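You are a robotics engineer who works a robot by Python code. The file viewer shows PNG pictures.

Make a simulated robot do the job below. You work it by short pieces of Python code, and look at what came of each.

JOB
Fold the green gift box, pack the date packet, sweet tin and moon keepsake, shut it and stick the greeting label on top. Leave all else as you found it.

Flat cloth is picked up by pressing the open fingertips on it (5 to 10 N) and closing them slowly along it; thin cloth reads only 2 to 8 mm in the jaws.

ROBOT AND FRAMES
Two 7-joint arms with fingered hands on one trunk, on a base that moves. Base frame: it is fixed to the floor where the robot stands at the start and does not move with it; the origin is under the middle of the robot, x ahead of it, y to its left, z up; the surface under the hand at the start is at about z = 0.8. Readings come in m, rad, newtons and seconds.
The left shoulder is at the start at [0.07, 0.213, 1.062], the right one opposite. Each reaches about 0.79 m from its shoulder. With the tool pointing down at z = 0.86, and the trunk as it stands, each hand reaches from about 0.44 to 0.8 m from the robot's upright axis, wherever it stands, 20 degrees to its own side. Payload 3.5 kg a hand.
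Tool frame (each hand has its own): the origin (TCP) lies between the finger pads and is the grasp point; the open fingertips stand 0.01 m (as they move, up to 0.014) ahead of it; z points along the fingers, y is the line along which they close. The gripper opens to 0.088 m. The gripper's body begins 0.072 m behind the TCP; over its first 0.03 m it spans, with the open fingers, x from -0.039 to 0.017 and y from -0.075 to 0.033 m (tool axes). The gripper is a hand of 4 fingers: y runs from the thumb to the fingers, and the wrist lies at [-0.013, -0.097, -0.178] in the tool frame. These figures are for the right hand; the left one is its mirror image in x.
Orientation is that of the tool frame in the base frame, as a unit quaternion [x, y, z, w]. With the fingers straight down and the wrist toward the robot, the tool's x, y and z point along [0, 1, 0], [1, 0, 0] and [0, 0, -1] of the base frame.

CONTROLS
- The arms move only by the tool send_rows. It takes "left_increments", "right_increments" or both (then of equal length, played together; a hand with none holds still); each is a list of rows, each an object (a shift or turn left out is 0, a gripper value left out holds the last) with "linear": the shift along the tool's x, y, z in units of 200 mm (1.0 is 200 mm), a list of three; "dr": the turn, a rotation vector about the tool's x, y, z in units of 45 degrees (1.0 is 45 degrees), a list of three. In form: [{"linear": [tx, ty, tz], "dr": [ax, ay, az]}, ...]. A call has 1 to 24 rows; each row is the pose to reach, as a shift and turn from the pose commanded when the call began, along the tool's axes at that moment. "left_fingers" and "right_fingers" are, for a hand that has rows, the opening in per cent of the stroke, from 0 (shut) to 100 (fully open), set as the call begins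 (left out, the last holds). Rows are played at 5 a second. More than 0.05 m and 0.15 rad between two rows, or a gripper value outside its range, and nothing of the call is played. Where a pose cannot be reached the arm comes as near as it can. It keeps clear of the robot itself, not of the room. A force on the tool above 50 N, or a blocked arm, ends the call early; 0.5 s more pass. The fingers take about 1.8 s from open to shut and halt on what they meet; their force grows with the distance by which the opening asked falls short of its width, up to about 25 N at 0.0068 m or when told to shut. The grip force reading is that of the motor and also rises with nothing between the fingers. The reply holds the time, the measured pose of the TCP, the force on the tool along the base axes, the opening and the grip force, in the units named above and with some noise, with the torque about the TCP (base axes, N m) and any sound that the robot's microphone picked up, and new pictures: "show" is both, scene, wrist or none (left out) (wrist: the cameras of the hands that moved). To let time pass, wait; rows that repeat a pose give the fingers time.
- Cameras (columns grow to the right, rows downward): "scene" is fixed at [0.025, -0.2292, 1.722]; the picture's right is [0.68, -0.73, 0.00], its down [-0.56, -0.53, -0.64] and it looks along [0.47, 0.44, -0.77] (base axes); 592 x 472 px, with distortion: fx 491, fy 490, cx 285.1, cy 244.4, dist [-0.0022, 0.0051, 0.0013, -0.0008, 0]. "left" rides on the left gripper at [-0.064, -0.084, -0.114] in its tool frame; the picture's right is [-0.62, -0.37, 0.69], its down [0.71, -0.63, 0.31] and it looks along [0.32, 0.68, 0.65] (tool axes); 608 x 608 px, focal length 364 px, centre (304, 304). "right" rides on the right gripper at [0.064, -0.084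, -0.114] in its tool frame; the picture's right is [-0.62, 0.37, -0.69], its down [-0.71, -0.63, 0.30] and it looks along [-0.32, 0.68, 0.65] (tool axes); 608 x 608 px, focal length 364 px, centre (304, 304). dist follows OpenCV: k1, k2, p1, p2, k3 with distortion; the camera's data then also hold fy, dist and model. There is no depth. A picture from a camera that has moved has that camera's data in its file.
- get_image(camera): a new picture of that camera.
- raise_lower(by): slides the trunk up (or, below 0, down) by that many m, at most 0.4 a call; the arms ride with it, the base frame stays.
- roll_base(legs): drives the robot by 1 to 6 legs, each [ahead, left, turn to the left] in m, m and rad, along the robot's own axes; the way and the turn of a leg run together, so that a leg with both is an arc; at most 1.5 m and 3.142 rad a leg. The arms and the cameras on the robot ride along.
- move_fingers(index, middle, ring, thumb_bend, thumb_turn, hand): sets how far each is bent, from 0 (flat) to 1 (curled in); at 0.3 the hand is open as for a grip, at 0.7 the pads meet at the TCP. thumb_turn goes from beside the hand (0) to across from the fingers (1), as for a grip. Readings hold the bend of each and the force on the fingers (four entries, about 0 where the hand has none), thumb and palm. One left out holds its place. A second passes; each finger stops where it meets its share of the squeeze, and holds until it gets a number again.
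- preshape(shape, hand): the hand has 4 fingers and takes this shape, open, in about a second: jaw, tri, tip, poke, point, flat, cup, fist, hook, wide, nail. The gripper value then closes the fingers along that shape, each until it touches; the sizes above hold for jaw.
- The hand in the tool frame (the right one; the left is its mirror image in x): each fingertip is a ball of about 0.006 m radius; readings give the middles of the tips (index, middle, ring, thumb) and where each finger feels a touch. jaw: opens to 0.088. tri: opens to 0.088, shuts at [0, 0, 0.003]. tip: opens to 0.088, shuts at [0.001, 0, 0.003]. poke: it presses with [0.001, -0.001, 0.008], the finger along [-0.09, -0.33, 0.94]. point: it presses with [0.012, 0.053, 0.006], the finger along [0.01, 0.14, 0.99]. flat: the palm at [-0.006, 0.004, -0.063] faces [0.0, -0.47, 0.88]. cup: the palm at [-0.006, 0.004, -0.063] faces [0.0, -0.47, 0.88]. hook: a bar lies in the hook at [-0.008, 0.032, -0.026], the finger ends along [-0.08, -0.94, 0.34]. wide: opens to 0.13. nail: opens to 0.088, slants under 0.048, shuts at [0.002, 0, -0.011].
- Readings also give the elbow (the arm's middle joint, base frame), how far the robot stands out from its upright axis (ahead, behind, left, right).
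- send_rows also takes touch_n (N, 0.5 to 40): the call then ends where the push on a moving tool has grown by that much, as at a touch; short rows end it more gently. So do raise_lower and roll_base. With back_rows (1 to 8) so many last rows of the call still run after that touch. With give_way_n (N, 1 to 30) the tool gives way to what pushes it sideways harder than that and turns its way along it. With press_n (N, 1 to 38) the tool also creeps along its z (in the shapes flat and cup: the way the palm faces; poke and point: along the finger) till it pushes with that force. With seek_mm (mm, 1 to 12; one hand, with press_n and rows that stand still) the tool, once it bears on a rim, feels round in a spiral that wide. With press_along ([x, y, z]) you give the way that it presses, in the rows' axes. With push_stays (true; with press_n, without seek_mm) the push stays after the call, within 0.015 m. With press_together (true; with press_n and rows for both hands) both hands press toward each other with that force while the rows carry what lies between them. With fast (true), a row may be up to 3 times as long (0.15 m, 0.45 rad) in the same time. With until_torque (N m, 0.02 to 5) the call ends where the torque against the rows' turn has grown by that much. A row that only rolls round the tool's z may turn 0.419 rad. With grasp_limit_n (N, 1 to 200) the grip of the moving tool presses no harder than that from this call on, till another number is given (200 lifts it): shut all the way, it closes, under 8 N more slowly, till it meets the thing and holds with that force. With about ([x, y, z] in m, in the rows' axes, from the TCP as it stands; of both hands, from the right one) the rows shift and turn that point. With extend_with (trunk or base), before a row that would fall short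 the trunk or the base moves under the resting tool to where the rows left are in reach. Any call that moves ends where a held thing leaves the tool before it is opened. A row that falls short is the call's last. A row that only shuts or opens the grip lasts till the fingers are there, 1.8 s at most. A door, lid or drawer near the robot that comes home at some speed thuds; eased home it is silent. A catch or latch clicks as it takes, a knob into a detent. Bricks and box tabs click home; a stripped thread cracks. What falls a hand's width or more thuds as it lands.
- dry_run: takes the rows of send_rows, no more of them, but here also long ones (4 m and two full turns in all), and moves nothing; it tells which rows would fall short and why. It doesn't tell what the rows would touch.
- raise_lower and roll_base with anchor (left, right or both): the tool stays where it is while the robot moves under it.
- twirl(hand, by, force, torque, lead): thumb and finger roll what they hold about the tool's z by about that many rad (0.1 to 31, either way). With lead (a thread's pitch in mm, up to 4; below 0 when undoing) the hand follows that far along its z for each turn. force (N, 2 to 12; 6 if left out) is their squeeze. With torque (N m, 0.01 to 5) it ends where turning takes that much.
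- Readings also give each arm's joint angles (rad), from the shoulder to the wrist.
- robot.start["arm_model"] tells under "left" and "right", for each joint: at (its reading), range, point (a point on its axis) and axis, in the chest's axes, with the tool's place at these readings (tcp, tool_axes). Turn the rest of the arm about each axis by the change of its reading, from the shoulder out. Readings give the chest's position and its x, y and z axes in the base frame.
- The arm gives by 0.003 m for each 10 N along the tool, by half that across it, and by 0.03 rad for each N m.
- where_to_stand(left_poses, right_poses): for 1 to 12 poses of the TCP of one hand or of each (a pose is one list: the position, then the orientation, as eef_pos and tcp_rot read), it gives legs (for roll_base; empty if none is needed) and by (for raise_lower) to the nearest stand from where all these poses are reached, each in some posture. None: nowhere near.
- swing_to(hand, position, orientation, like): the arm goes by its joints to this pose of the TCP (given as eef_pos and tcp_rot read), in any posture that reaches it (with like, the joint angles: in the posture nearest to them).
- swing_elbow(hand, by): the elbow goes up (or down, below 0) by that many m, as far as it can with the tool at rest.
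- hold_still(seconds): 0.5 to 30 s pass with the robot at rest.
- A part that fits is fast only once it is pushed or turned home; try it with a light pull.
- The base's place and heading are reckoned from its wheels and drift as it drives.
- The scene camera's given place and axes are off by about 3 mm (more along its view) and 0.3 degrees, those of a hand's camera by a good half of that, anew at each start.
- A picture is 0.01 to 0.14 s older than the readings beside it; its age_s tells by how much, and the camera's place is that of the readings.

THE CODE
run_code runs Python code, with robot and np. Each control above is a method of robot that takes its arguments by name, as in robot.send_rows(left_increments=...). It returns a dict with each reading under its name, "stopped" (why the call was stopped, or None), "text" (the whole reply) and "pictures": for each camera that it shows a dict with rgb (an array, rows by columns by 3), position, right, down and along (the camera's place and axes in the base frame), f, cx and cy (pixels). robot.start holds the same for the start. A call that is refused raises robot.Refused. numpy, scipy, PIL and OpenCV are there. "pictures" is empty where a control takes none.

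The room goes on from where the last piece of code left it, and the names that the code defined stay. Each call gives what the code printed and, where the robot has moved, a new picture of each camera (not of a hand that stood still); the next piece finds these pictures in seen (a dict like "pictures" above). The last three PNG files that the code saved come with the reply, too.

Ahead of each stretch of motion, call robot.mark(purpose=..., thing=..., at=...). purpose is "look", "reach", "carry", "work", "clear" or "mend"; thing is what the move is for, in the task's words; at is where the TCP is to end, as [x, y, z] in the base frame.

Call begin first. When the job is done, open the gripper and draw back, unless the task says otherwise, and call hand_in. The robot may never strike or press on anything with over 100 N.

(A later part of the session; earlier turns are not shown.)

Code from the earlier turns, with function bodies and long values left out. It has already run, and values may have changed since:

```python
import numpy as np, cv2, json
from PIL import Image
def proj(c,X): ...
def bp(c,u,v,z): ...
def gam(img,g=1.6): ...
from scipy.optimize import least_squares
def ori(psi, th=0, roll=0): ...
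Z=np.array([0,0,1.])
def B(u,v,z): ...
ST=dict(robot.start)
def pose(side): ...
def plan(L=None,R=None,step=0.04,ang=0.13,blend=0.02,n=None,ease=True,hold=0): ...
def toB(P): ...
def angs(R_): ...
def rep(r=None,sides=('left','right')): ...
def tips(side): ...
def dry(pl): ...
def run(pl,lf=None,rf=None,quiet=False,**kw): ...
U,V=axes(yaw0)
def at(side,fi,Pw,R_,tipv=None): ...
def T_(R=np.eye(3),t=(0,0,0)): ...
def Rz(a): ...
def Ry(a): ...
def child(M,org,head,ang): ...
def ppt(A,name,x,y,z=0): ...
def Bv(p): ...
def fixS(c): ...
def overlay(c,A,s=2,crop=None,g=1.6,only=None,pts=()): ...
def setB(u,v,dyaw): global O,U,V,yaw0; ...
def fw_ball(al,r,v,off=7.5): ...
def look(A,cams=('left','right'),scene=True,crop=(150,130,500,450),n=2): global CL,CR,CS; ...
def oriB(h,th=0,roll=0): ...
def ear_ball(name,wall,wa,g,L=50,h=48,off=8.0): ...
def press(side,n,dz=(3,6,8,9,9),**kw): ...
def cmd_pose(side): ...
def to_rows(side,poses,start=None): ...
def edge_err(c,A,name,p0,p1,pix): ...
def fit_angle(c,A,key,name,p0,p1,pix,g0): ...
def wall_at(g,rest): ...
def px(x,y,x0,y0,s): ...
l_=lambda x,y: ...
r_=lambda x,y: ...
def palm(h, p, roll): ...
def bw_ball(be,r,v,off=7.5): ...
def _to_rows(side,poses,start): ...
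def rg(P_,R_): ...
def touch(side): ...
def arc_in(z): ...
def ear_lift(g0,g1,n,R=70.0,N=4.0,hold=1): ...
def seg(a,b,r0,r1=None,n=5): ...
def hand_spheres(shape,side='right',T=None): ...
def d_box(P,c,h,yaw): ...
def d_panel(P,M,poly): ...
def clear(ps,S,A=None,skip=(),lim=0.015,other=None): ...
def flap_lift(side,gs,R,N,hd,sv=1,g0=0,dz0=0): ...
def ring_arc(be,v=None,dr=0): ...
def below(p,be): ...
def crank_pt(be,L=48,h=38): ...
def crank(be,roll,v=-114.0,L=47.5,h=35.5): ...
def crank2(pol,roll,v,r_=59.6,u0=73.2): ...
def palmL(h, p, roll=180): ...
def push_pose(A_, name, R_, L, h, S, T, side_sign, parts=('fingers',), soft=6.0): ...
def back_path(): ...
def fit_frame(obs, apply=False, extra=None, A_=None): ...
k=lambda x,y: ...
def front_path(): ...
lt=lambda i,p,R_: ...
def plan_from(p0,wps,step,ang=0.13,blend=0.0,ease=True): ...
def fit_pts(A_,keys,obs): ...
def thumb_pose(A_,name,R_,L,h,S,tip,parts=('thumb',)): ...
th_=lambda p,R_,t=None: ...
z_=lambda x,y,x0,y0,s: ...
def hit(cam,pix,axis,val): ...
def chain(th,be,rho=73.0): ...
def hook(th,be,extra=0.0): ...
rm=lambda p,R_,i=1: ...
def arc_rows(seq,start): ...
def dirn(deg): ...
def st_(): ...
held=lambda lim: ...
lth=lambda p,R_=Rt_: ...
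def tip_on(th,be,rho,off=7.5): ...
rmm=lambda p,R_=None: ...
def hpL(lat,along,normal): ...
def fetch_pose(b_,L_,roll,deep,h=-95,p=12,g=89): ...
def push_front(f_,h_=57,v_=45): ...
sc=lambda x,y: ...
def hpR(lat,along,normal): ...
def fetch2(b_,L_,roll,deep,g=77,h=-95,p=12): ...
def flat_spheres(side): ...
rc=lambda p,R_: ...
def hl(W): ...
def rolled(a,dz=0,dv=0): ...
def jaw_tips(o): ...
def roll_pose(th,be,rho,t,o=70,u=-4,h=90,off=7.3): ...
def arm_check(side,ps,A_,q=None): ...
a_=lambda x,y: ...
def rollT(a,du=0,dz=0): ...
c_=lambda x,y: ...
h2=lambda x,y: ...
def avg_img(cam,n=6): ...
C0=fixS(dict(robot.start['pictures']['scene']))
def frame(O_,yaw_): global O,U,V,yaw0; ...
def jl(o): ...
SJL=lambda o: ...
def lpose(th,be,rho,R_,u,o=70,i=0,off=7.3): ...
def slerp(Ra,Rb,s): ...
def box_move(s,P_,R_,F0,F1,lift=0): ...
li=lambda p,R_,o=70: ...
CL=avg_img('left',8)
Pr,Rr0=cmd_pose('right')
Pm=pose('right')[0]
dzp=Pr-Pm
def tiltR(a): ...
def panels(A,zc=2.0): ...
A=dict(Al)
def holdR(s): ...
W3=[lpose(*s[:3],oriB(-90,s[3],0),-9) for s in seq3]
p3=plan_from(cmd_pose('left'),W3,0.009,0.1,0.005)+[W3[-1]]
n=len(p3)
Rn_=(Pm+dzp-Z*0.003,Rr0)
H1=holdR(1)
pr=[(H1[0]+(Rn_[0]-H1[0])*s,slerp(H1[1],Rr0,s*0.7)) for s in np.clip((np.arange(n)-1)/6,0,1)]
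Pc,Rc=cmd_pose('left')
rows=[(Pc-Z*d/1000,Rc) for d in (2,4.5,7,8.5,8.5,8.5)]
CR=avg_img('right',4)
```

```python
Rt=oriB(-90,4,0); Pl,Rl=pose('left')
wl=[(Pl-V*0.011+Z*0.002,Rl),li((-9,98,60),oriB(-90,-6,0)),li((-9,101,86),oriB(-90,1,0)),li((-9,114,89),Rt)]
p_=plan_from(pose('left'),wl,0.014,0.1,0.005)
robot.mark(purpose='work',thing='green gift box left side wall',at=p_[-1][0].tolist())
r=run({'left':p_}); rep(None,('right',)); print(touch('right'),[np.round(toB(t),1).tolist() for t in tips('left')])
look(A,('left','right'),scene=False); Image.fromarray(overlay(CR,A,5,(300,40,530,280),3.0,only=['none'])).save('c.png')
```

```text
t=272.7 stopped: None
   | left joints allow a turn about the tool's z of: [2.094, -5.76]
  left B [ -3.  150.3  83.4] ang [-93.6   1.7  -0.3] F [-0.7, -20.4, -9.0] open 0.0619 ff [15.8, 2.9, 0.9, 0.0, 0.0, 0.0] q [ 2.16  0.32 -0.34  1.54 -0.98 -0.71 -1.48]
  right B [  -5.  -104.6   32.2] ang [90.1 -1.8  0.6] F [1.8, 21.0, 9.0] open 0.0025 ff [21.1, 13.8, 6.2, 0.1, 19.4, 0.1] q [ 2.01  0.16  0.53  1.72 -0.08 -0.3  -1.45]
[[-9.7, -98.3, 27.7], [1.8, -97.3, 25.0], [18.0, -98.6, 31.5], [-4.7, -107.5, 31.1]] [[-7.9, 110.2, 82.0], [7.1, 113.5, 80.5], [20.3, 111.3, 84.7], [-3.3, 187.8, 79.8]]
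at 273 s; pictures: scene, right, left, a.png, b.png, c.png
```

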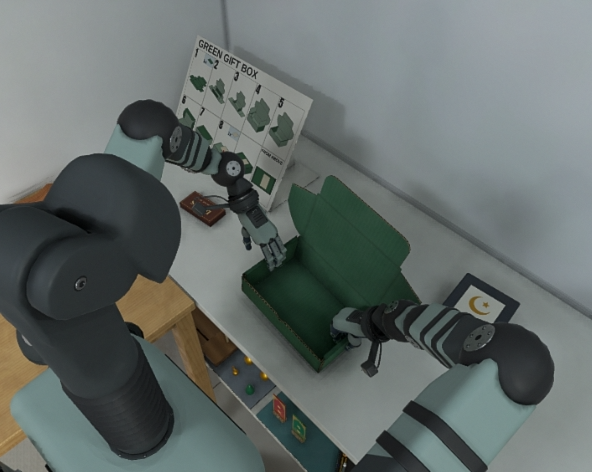

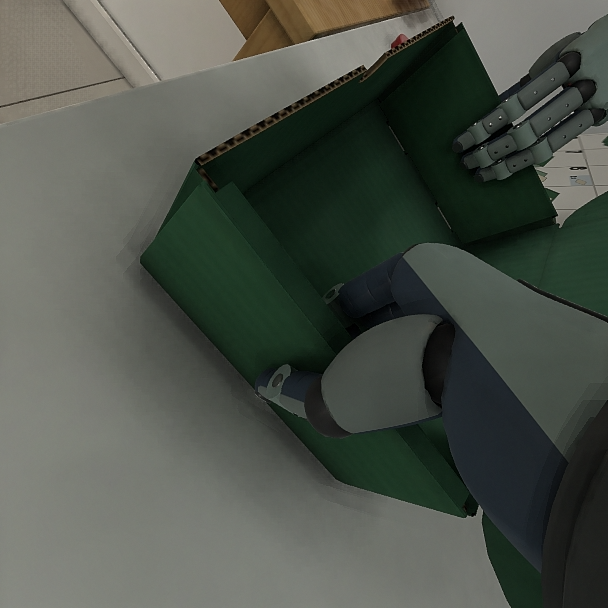

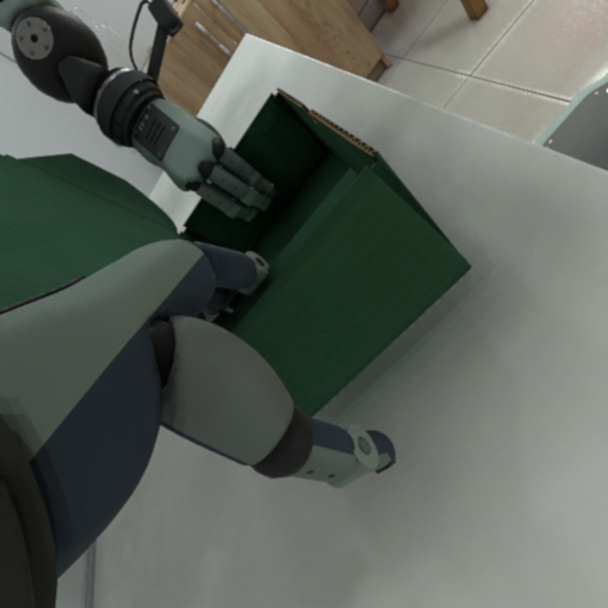

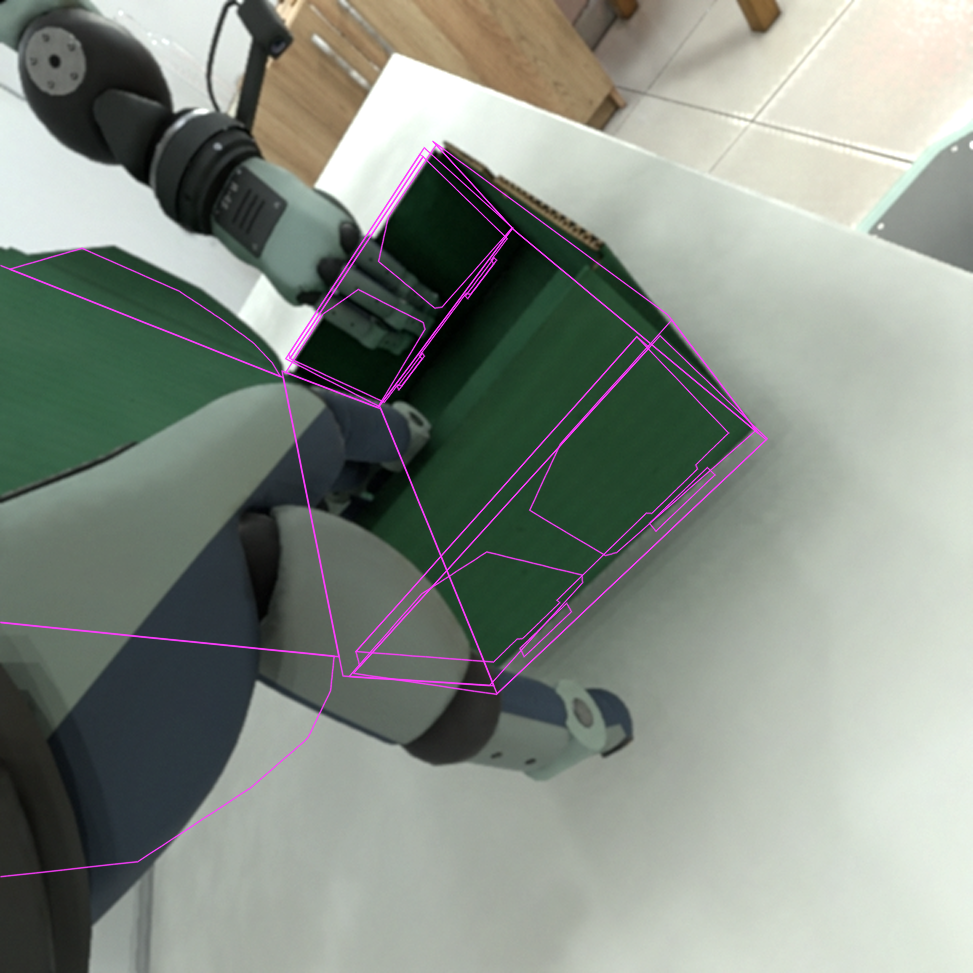

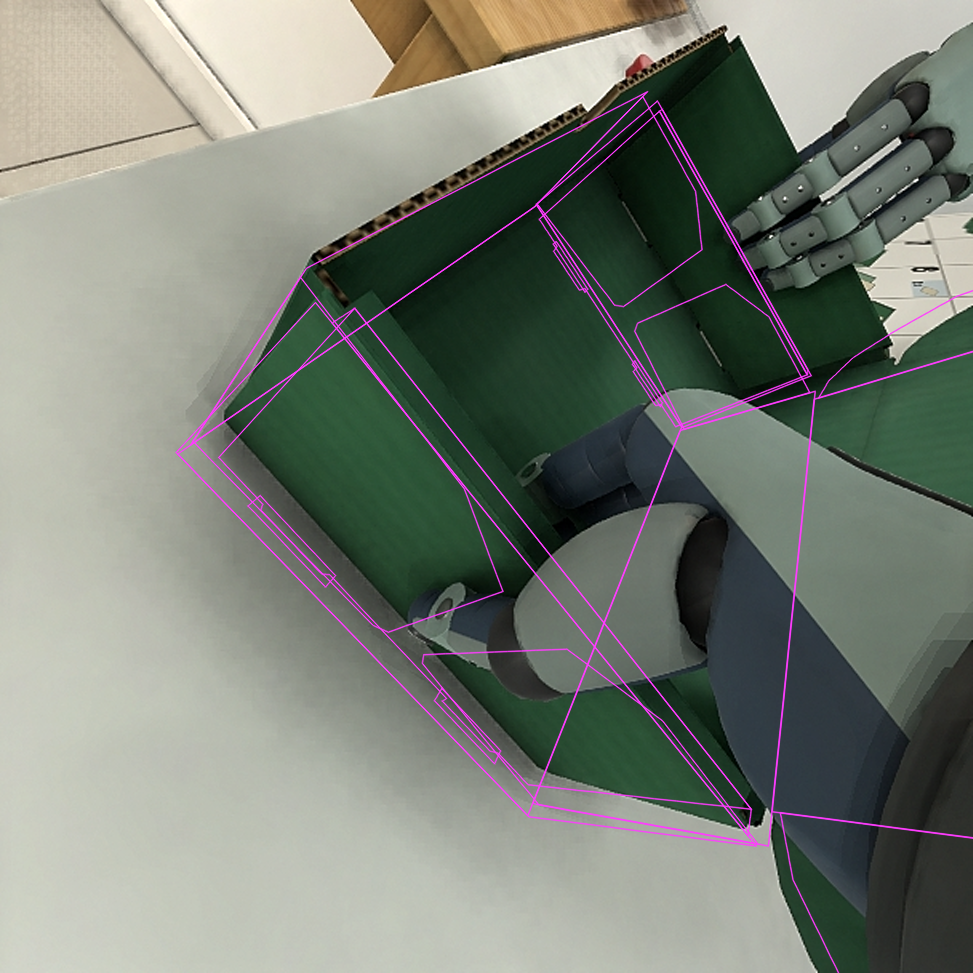

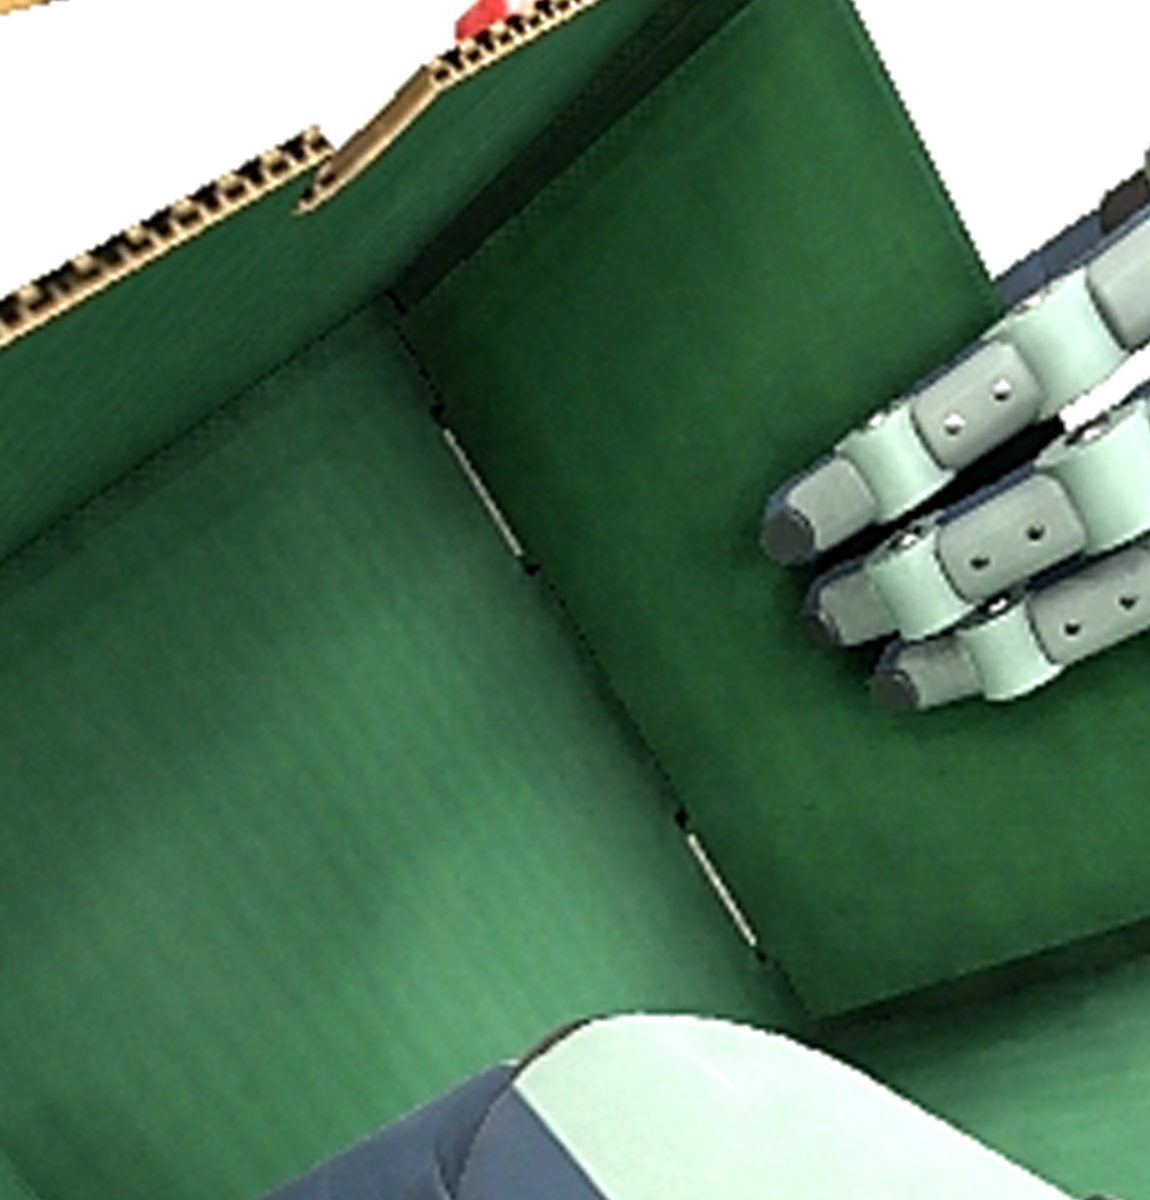

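```python
wl=[li((-9,110,58),oriB(-90,-3,0)),li((-9,106,36),oriB(-90,-7,0)),li((-9,90,34),oriB(-90,-6,0))]
p_=plan_from(cmd_pose('left'),wl,0.012,0.1,0.003)
wl2=[li((-9,88,60),oriB(-90,-2,0)),li((-9,92,90),oriB(-90,2,0)),li((-9,112,92),Rt)]
p_+=plan_from(wl[-1],wl2,0.02,0.1,0.006)
robot.mark(purpose='mend',thing='green gift box left side wall',at=p_[-1][0].tolist())
r=run({'left':p_}); rep(None,('right',)); print(touch('right'),[np.round(toB(t),1).tolist() for t in tips('left')])
look(A,('left','right'),scene=False); Image.fromarray(overlay(CR,A,5,(300,40,530,280),3.0,only=['none'])).save('c.png')
```

```text
t=275.3 stopped: None
   | left joints allow a turn about the tool's z of: [2.094, -5.76]
  left B [ -5.8 152.5  93.8] ang [-93.4   4.9   0. ] F [-0.9, -1.3, 0.3] open 0.0608 ff [0.0, 0.0, 0.0, 0.0, 0.2, 0.1] q [ 2.17  0.37 -0.33  1.52 -1.02 -0.75 -1.46]
  right B [  -4.3 -111.8   31. ] ang [89.8 -2.6  0.7] F [-0.5, 3.0, 11.5] open 0.0023 ff [15.6, 8.7, 3.8, 0.0, 24.4, 0.0] q [ 2.01  0.16  0.52  1.73 -0.07 -0.3  -1.46]
[[-8.8, -105.7, 26.5], [2.3, -106.8, 27.1], [18.1, -107.8, 31.1], [-4.2, -116.4, 29.9]] [[-10.2, 115.9, 93.7], [3.7, 115.1, 93.3], [17.5, 116.1, 97.4], [-6.1, 189.8, 88.1]]
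at 275 s; pictures: scene, right, left, a.png, b.png, c.png
```

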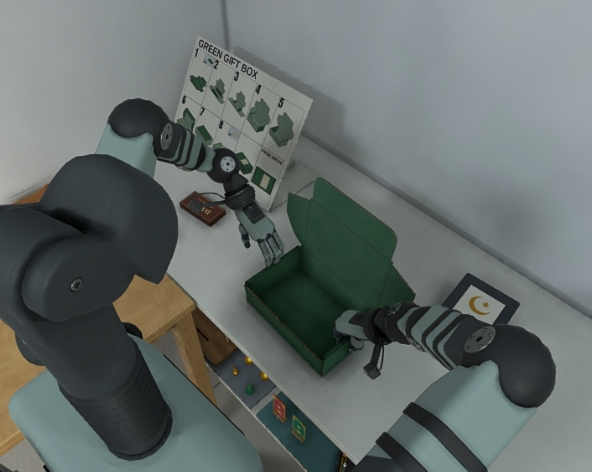

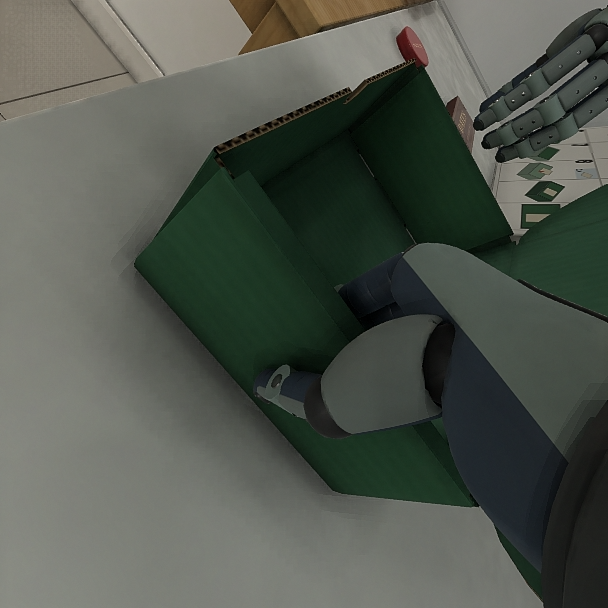

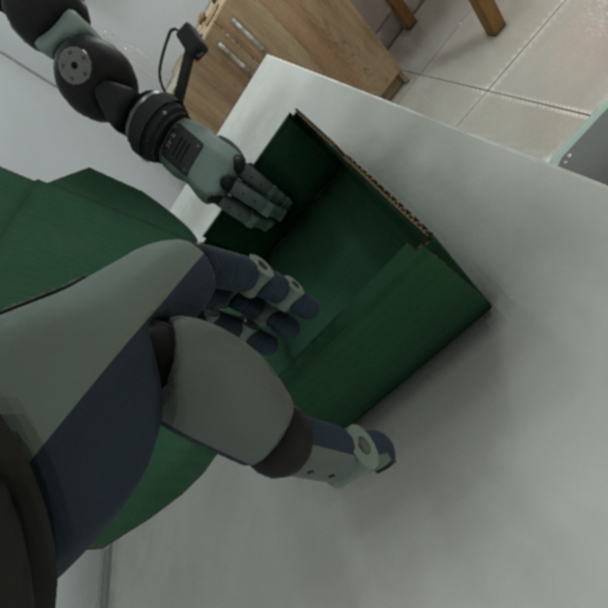

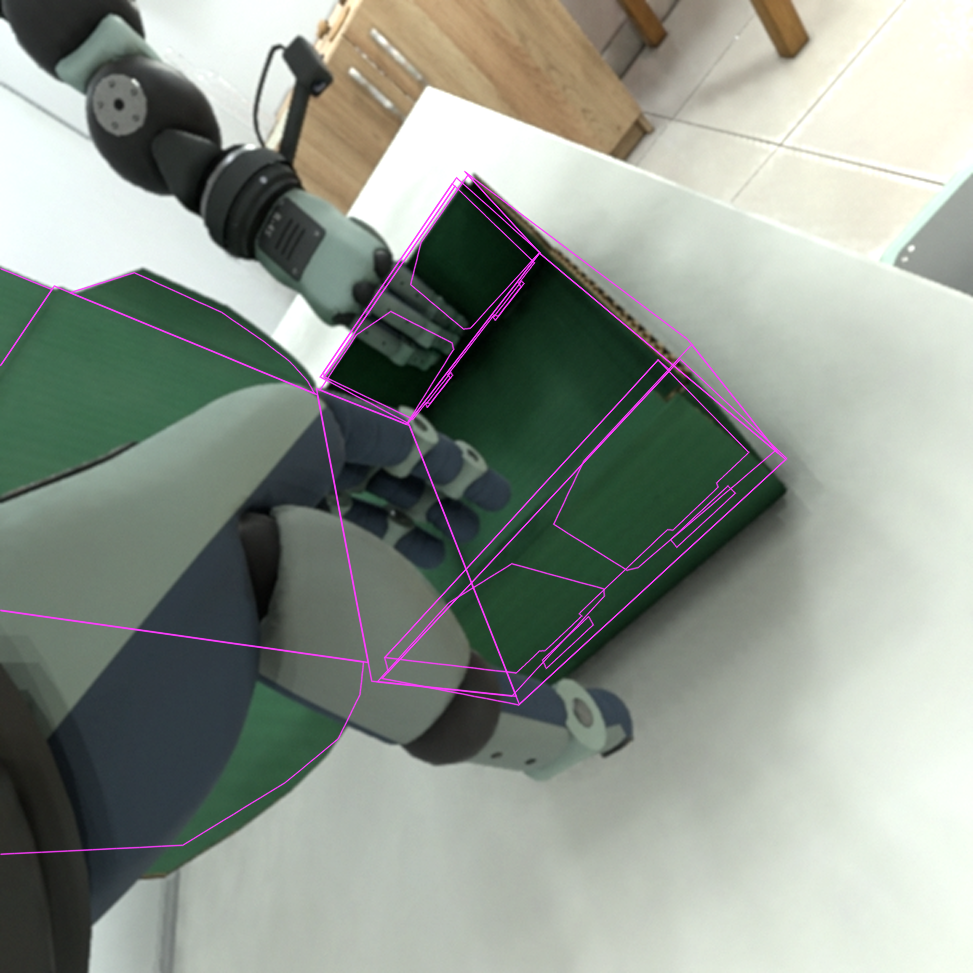

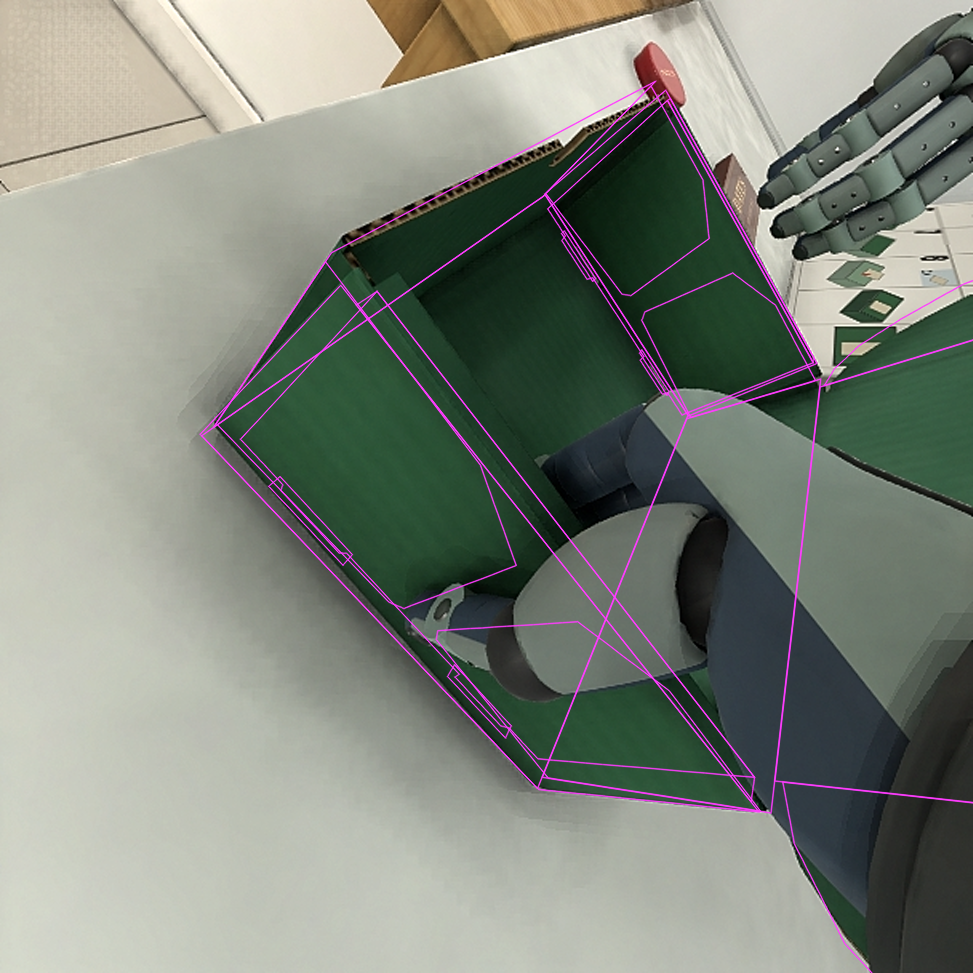

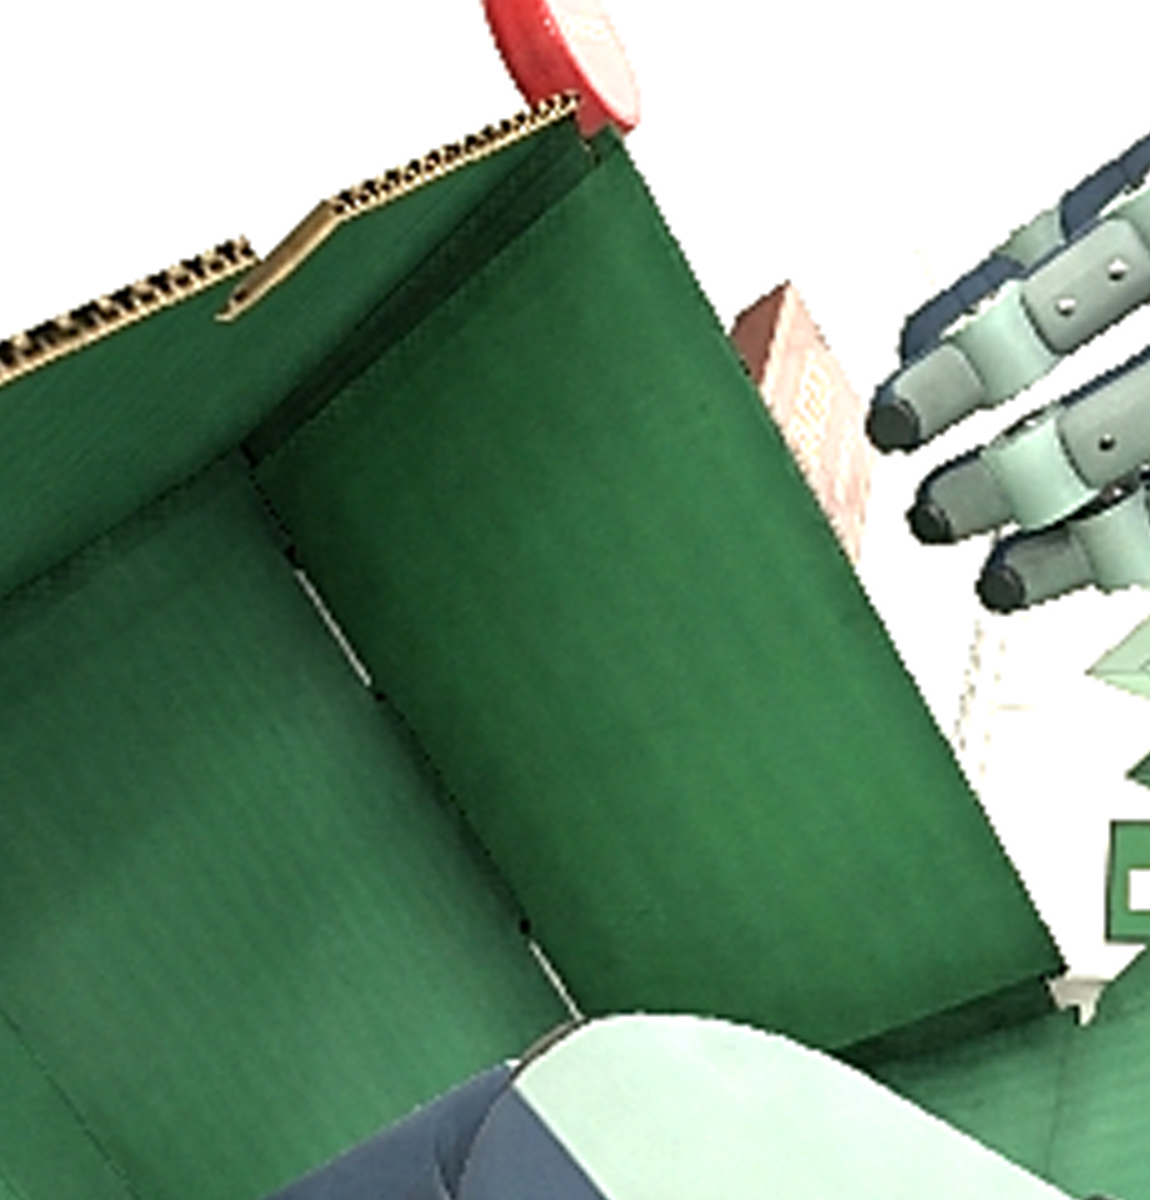

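```python
obs=[(CR,k(215,427),(-75,-119,1.5)),(CR,k(540,789),(75,-119,1.5)),(CL,k(787,490),(-75,119,1.5)),(CR,z_(247,452,300,40,5),(-73.5,113,2.5)),(CR,z_(290,552,300,40,5),(-54,110.5,2.5)),(CR,z_(380,697,300,40,5),(-24,110.5,2.5)),(CR,z_(524,927,300,40,5),(24,110.5,2.5))]
fit_frame(obs,apply=True)
A.update(tl=90,il=90,f=85,b=84)
CL=avg_img('left',6)
Image.fromarray(overlay(CL,A,4,(250,190,510,420),3.0,only=['tl','sl','f'],pts=tips('left')[:3]-Z*0.0165)).save('a.png')
print([np.round(toB(t),1).tolist() for t in tips('left')])
```

```text
du,dv,dyaw [ 4.26  4.73 -1.57] res mm [[1.1, -0.3], [-0.4, -1.6], [-0.6, -1.1], [-2.6, 0.0], [-0.1, 0.6], [0.5, 1.1], [-0.1, -0.3]]
O [0.4655 0.1097 0.8   ] yaw -5.42039432819514
[[-17.5, 110.8, 93.7], [-3.6, 110.3, 93.3], [10.2, 111.6, 97.4], [-15.4, 184.7, 88.1]]
at 275 s; pictures: a.png
```

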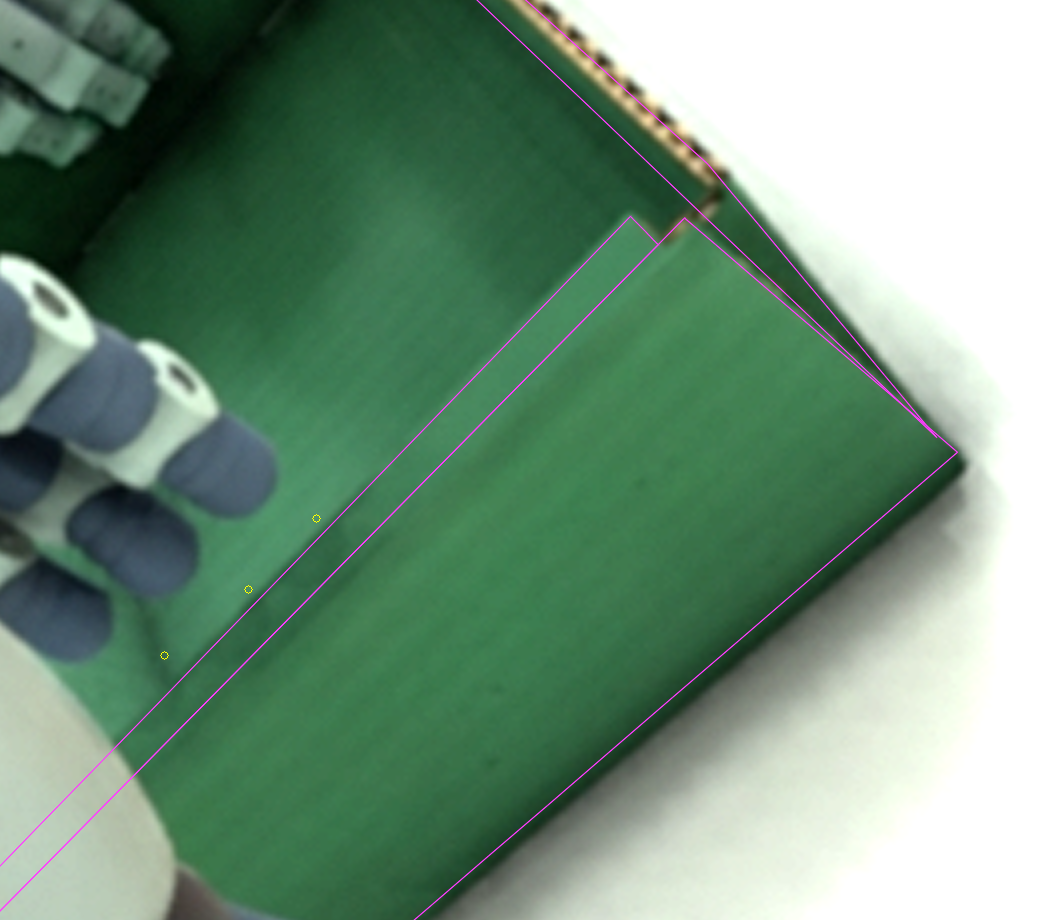

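```python
Pc,Rc=cmd_pose('left'); d=V*0.0038+U*0.005
rows=[(Pc+d*s-Z*z/1000,Rc) for s,z in ((0.7,4),(1,9),(1,12),(1,13))]
robot.mark(purpose='work',thing='green gift box left side wall',at=rows[-1][0].tolist())
r=run({'left':rows}); print(touch('left'))
if not r['stopped']:
    Pc,Rc=cmd_pose('left')
    r=run({'left':[(Pc,Rc)]*7},press_n=28,press_along=(Rc.T@-Z).tolist()); print(touch('left'))
CR=avg_img('right',4); Image.fromarray(overlay(CR,A,5,(300,40,530,280),3.0,only=['none'])).save('c.png')
```

```text
t=276.5 stopped: None
   | left joints allow a turn about the tool's z of: [2.094, -5.76]
   | heard: click, click
  left B [ -7.2 149.7  82.2] ang [-93.7   5.5   0.3] F [-1.2, 0.0, 4.0] open 0.0606 ff [0.0, 3.8, 0.0, 0.0, 0.1, 0.1] q [ 2.12  0.39 -0.3   1.47 -1.02 -0.76 -1.46]
[None, [-0.7, 112.0, 75.3], None, None]
t=278.3 stopped: None
   | left joints allow a turn about the tool's z of: [2.094, -5.76]
  left B [ -7.4 149.   79.4] ang [-94.1   7.3   1.2] F [-2.0, 2.9, 29.9] open 0.0611 ff [0.6, 28.9, 0.1, 0.1, 0.1, 0.1] q [ 2.08  0.42 -0.27  1.43 -1.04 -0.76 -1.46]
[[-11.4, 112.2, 74.9], [-1.1, 111.3, 75.4], None, None]
at 278 s; pictures: scene, left, c.png
```

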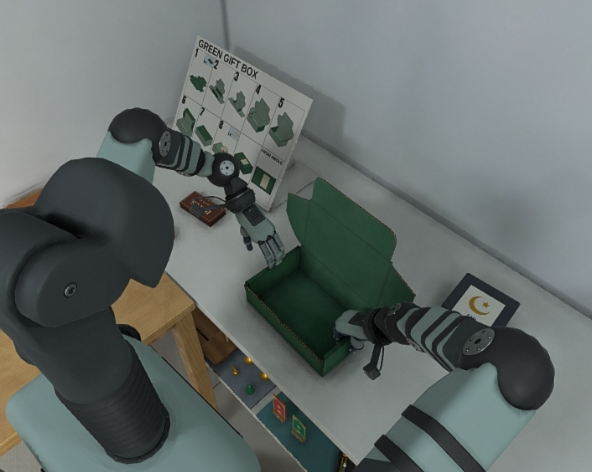

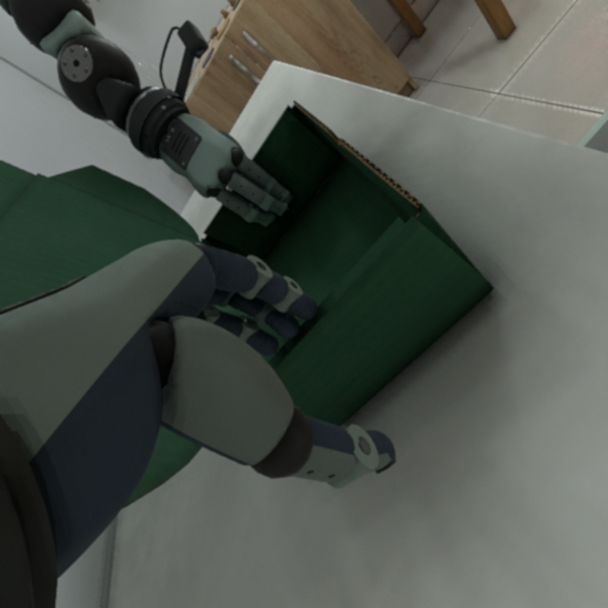

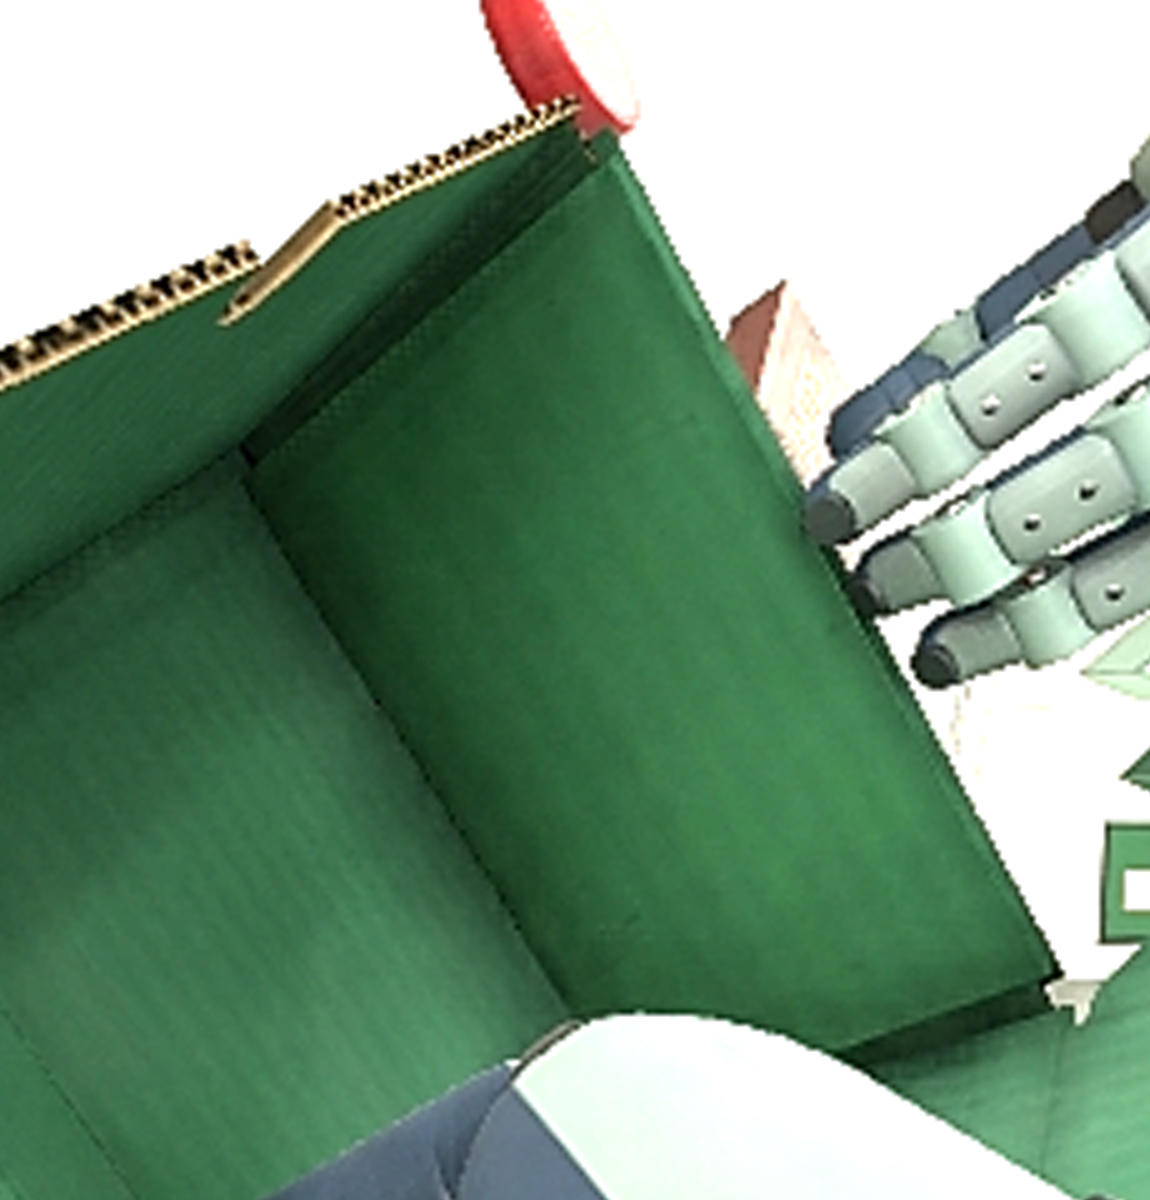

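```python
CL=avg_img('left',14)
im=CL['rgb'][130:290,230:380].astype(float); im=np.clip((im/255)**0.7*3.2*255,0,255).astype(np.uint8)
Image.fromarray(cv2.resize(im,None,fx=6,fy=6,interpolation=cv2.INTER_CUBIC)).save('a.png')
Image.fromarray(cv2.resize(gam(C0['rgb'],1.6)[175:265,145:245],None,fx=10,fy=10,interpolation=cv2.INTER_CUBIC)).save('b.png')
CS=fixS(avg_img('scene',8)); Image.fromarray(cv2.resize(gam(CS['rgb'],1.6),None,fx=2,fy=2,interpolation=cv2.INTER_CUBIC)).save('c.png')
```

```text
at 278 s; pictures: a.png, b.png, c.png
```

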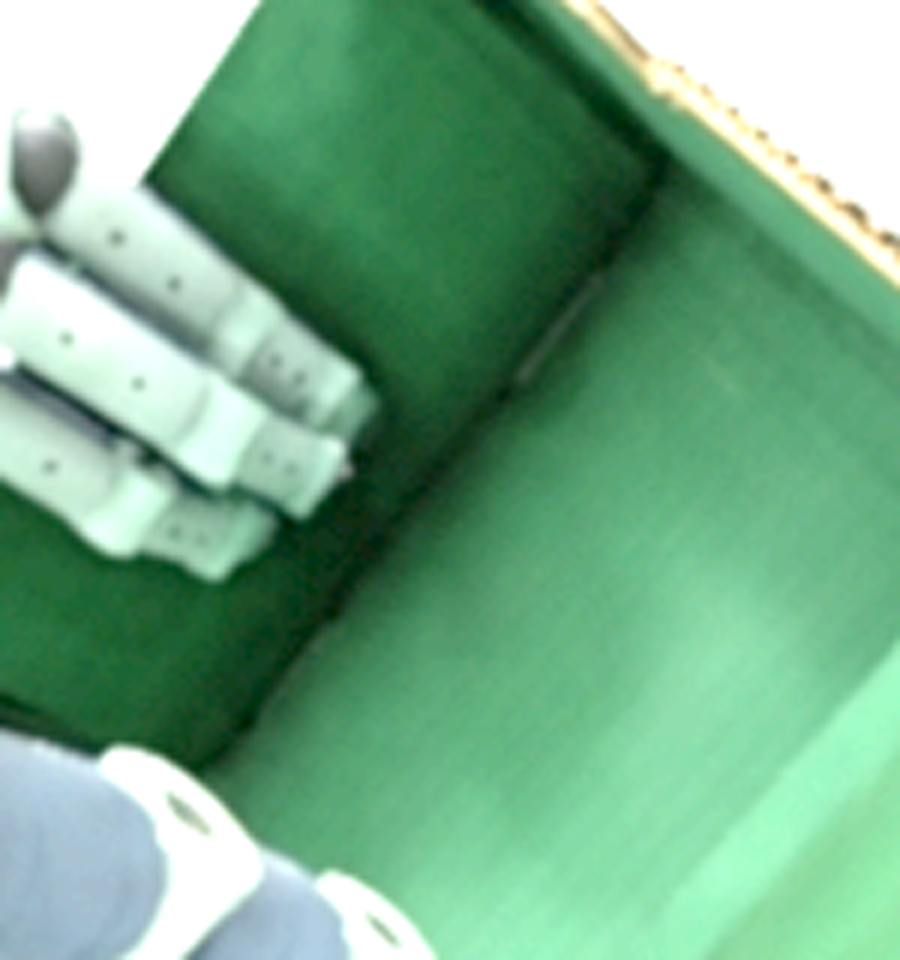

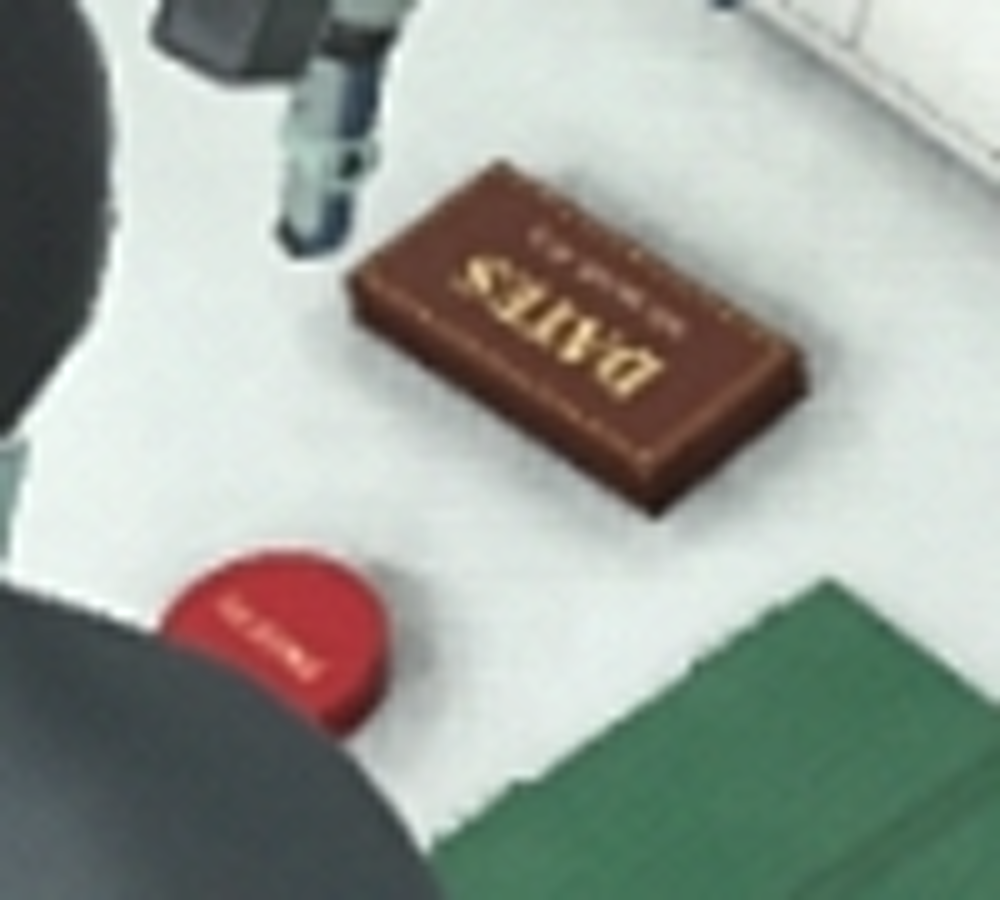

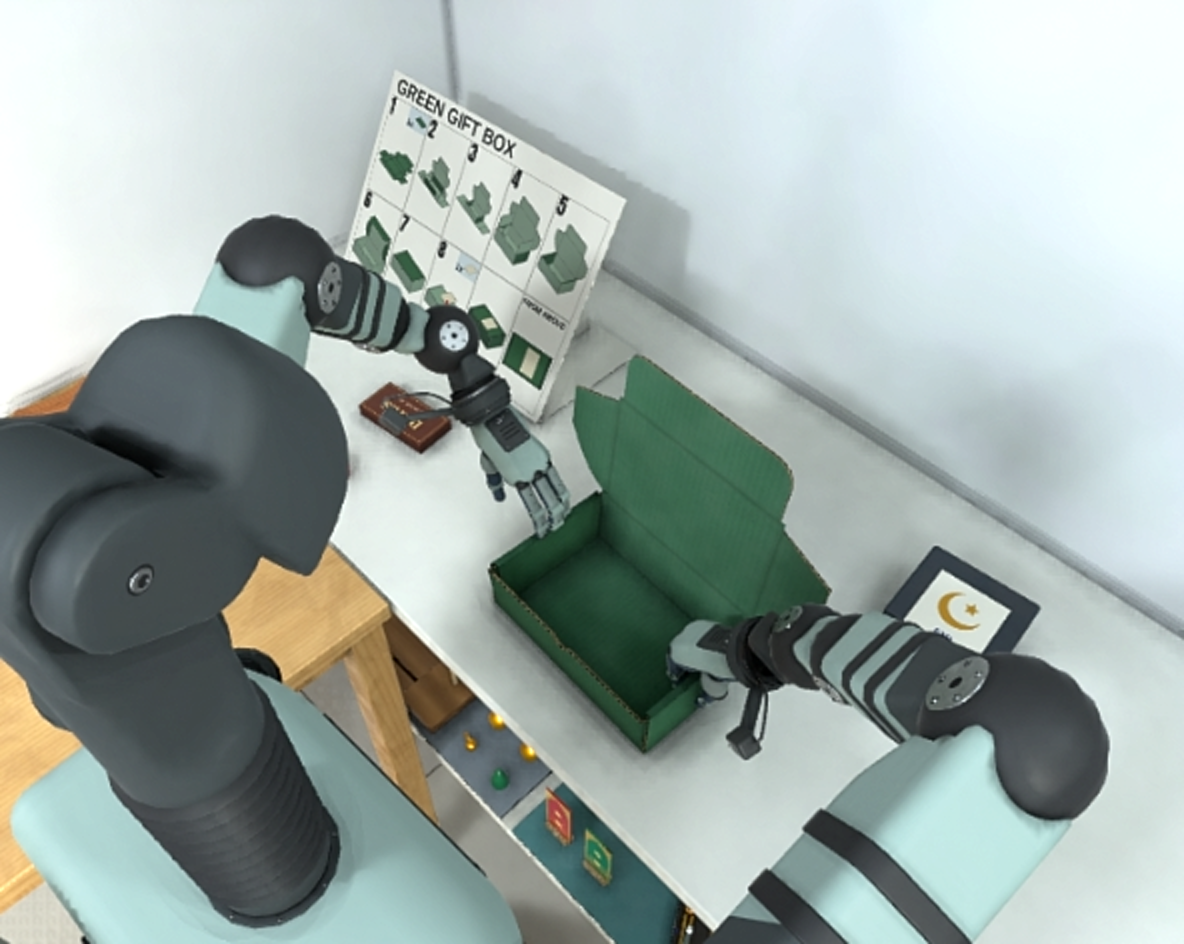

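```python
b10=lambda x,y:z_(x,y,145,175,10)
def fit_box(obs,x0):
    # obs: (cam,pix,(sx,sy,top)); x: cx,cy,yaw,a,b,h
    def res(x):
        out=[]
        for cam,pix,(sx,sy,t) in obs:
            c_,s_=np.cos(x[2]),np.sin(x[2]); W=np.array([x[0]+c_*sx*x[3]/2-s_*sy*x[4]/2,x[1]+s_*sx*x[3]/2+c_*sy*x[4]/2,0.8+t*x[5]])
            out+=list((proj(cam,W)-np.array(pix))*((W-cam['position'])@cam['along'])/cam['f']*1000)
        return out
    s=least_squares(res,x0); print(np.round(s.x[:2],4),'yaw',round(np.degrees(s.x[2]),1),'size',np.round(s.x[3:]*1000,1),'res',np.round(np.abs(s.fun).max(),1)); return s.x
XD=fit_box([(C0,b10(500,158),(1,1,1)),(C0,b10(808,352),(1,-1,1)),(C0,b10(650,468),(-1,-1,1)),(C0,b10(346,278),(-1,1,1)),(C0,b10(657,520),(-1,-1,0)),(C0,b10(810,393),(1,-1,0)),(C0,b10(353,320),(-1,1,0))],[0.515,0.513,0.08,0.058,0.104,0.02])
for z in (0.818,0.822):
    rim=np.array([bp(C0,*b10(*p),z) for p in ((165,622),(215,567),(290,549),(355,572),(388,635),(372,682),(335,712))])[:,:2]
    s=least_squares(lambda x:np.linalg.norm(rim-x[:2],axis=1)-x[2],[0.39,0.49,0.028]); print(z,np.round(s.x,4),np.round(s.fun*1000,1))
CR=avg_img('right',4)
print(np.round(hit(CR,z_(520,60,300,40,5),2,10)))
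```

```text
[0.5165 0.5187] yaw 4.0 size [ 55.7 110.3  16.6] res 1.5
0.818 [0.3936 0.4867 0.0285] [-1.1  0.8  0.9 -0.8 -0.8  0.5  0.5]
0.822 [0.3919 0.4835 0.0284] [-1.   0.8  0.9 -0.8 -0.8  0.5  0.5]
[-113.  345.   10.]
at 278 s; pictures: none, as the robot has not moved
```

```python
ri=lambda p,R_,o=70,i=1:(B(*p)-R_@jaw_tips(o)[i]/1000,R_)
Pr,Rr0=pose('right'); Rt2=oriB(90,4,0)
wr=[(Pr+Z*0.002,Rr0),(Pr+Z*0.062-V*0.008,Rt2),ri((3,-112,94),Rt2),ri((3,-113,86),Rt2),ri((3,-113,78.5),Rt2)]
pr=[(Pr,Rr0)]*3+plan_from(wr[0],wr[1:4],0.02,0.1,0.008)+[ri((3,-113,z),Rt2) for z in (82,79,77.5,77.5)]
Pl,Rl=pose('left')
Gd=(np.array([XD[0],XD[1]-0.003,0.8125]),ori(np.degrees(XD[2]),0,0))
Hd=(Gd[0]+np.array([-0.01,-0.012,0.075]),Gd[1])
wl=[(Pl+Z*0.025,Rl),(np.array([0.48,0.38,0.915]),ori(-45,3,0)),Hd]
pl_=plan_from((Pl,Rl),wl,0.04,0.145,0.025); pl_=[(Pl-Z*0.002,Rl)]*3+pl_
n=max(len(pl_),len(pr)); print(len(pl_),len(pr)); pr+=[pr[-1]]*(n-len(pr)); pl_+=[pl_[-1]]*(n-len(pl_))
print(clear(pl_[4:],SJL(90),A),dry({'left':pl_,'right':pr})[:60])
robot.mark(purpose='reach',thing='date packet',at=Hd[0].tolist())
r=run({'left':pl_,'right':pr},lf=92,rf=70); print(touch('right'))
CL=avg_img('left',4); CS=fixS(avg_img('scene',4)); CR=avg_img('right',6)
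def boxpts(x): 
    c_,s_=np.cos(x[2]),np.sin(x[2]); return [np.array([x[0]+c_*sx*x[3]/2-s_*sy*x[4]/2,x[1]+s_*sx*x[3]/2+c_*sy*x[4]/2,0.8+t*x[5]]) for t in (1,0) for sx,sy in ((1,1),(1,-1),(-1,-1),(-1,1))]
Image.fromarray(overlay(CL,A,2,None,1.6,only=['none'],pts=boxpts(XD))).save('a.png')
Image.fromarray(overlay(CR,A,2,None,2.2,only=['none'])).save('b.png')
```

```text
17 13
{} every row is in reach
left fingertips at the last pose, as n
t=282.9 stopped: None
   | left joints allow a turn about the tool's z of: [1.571, -2.793]
   | right joints allow a turn about the tool's z of: [2.967, -1.92]
  left B [ -0.2 397.8  91.9] ang [ 4.3 -0.8  2.2] F [0.0, -0.1, -0.7] open 0.0812 ff [0.1, 0.0, 0.0, 0.0, 0.0, 0.1] q [ 2.37  0.57 -0.55  1.61 -0.4  -0.07 -0.56]
  right B [  -5.2 -151.    75. ] ang [84.3  2.9  0.8] F [-0.8, 0.4, -0.6] open 0.0604 ff [0.0, 0.1, 0.0, 0.0, 0.0, 0.0] q [ 2.13  0.36  0.49  1.89 -0.1  -0.28 -1.47]
[[-7.7, -144.9, 71.4], [2.1, -145.6, 70.9], [17.5, -148.5, 75.1], [-5.6, -154.2, 73.0]]
at 283 s; pictures: scene, right, left, a.png, b.png
```

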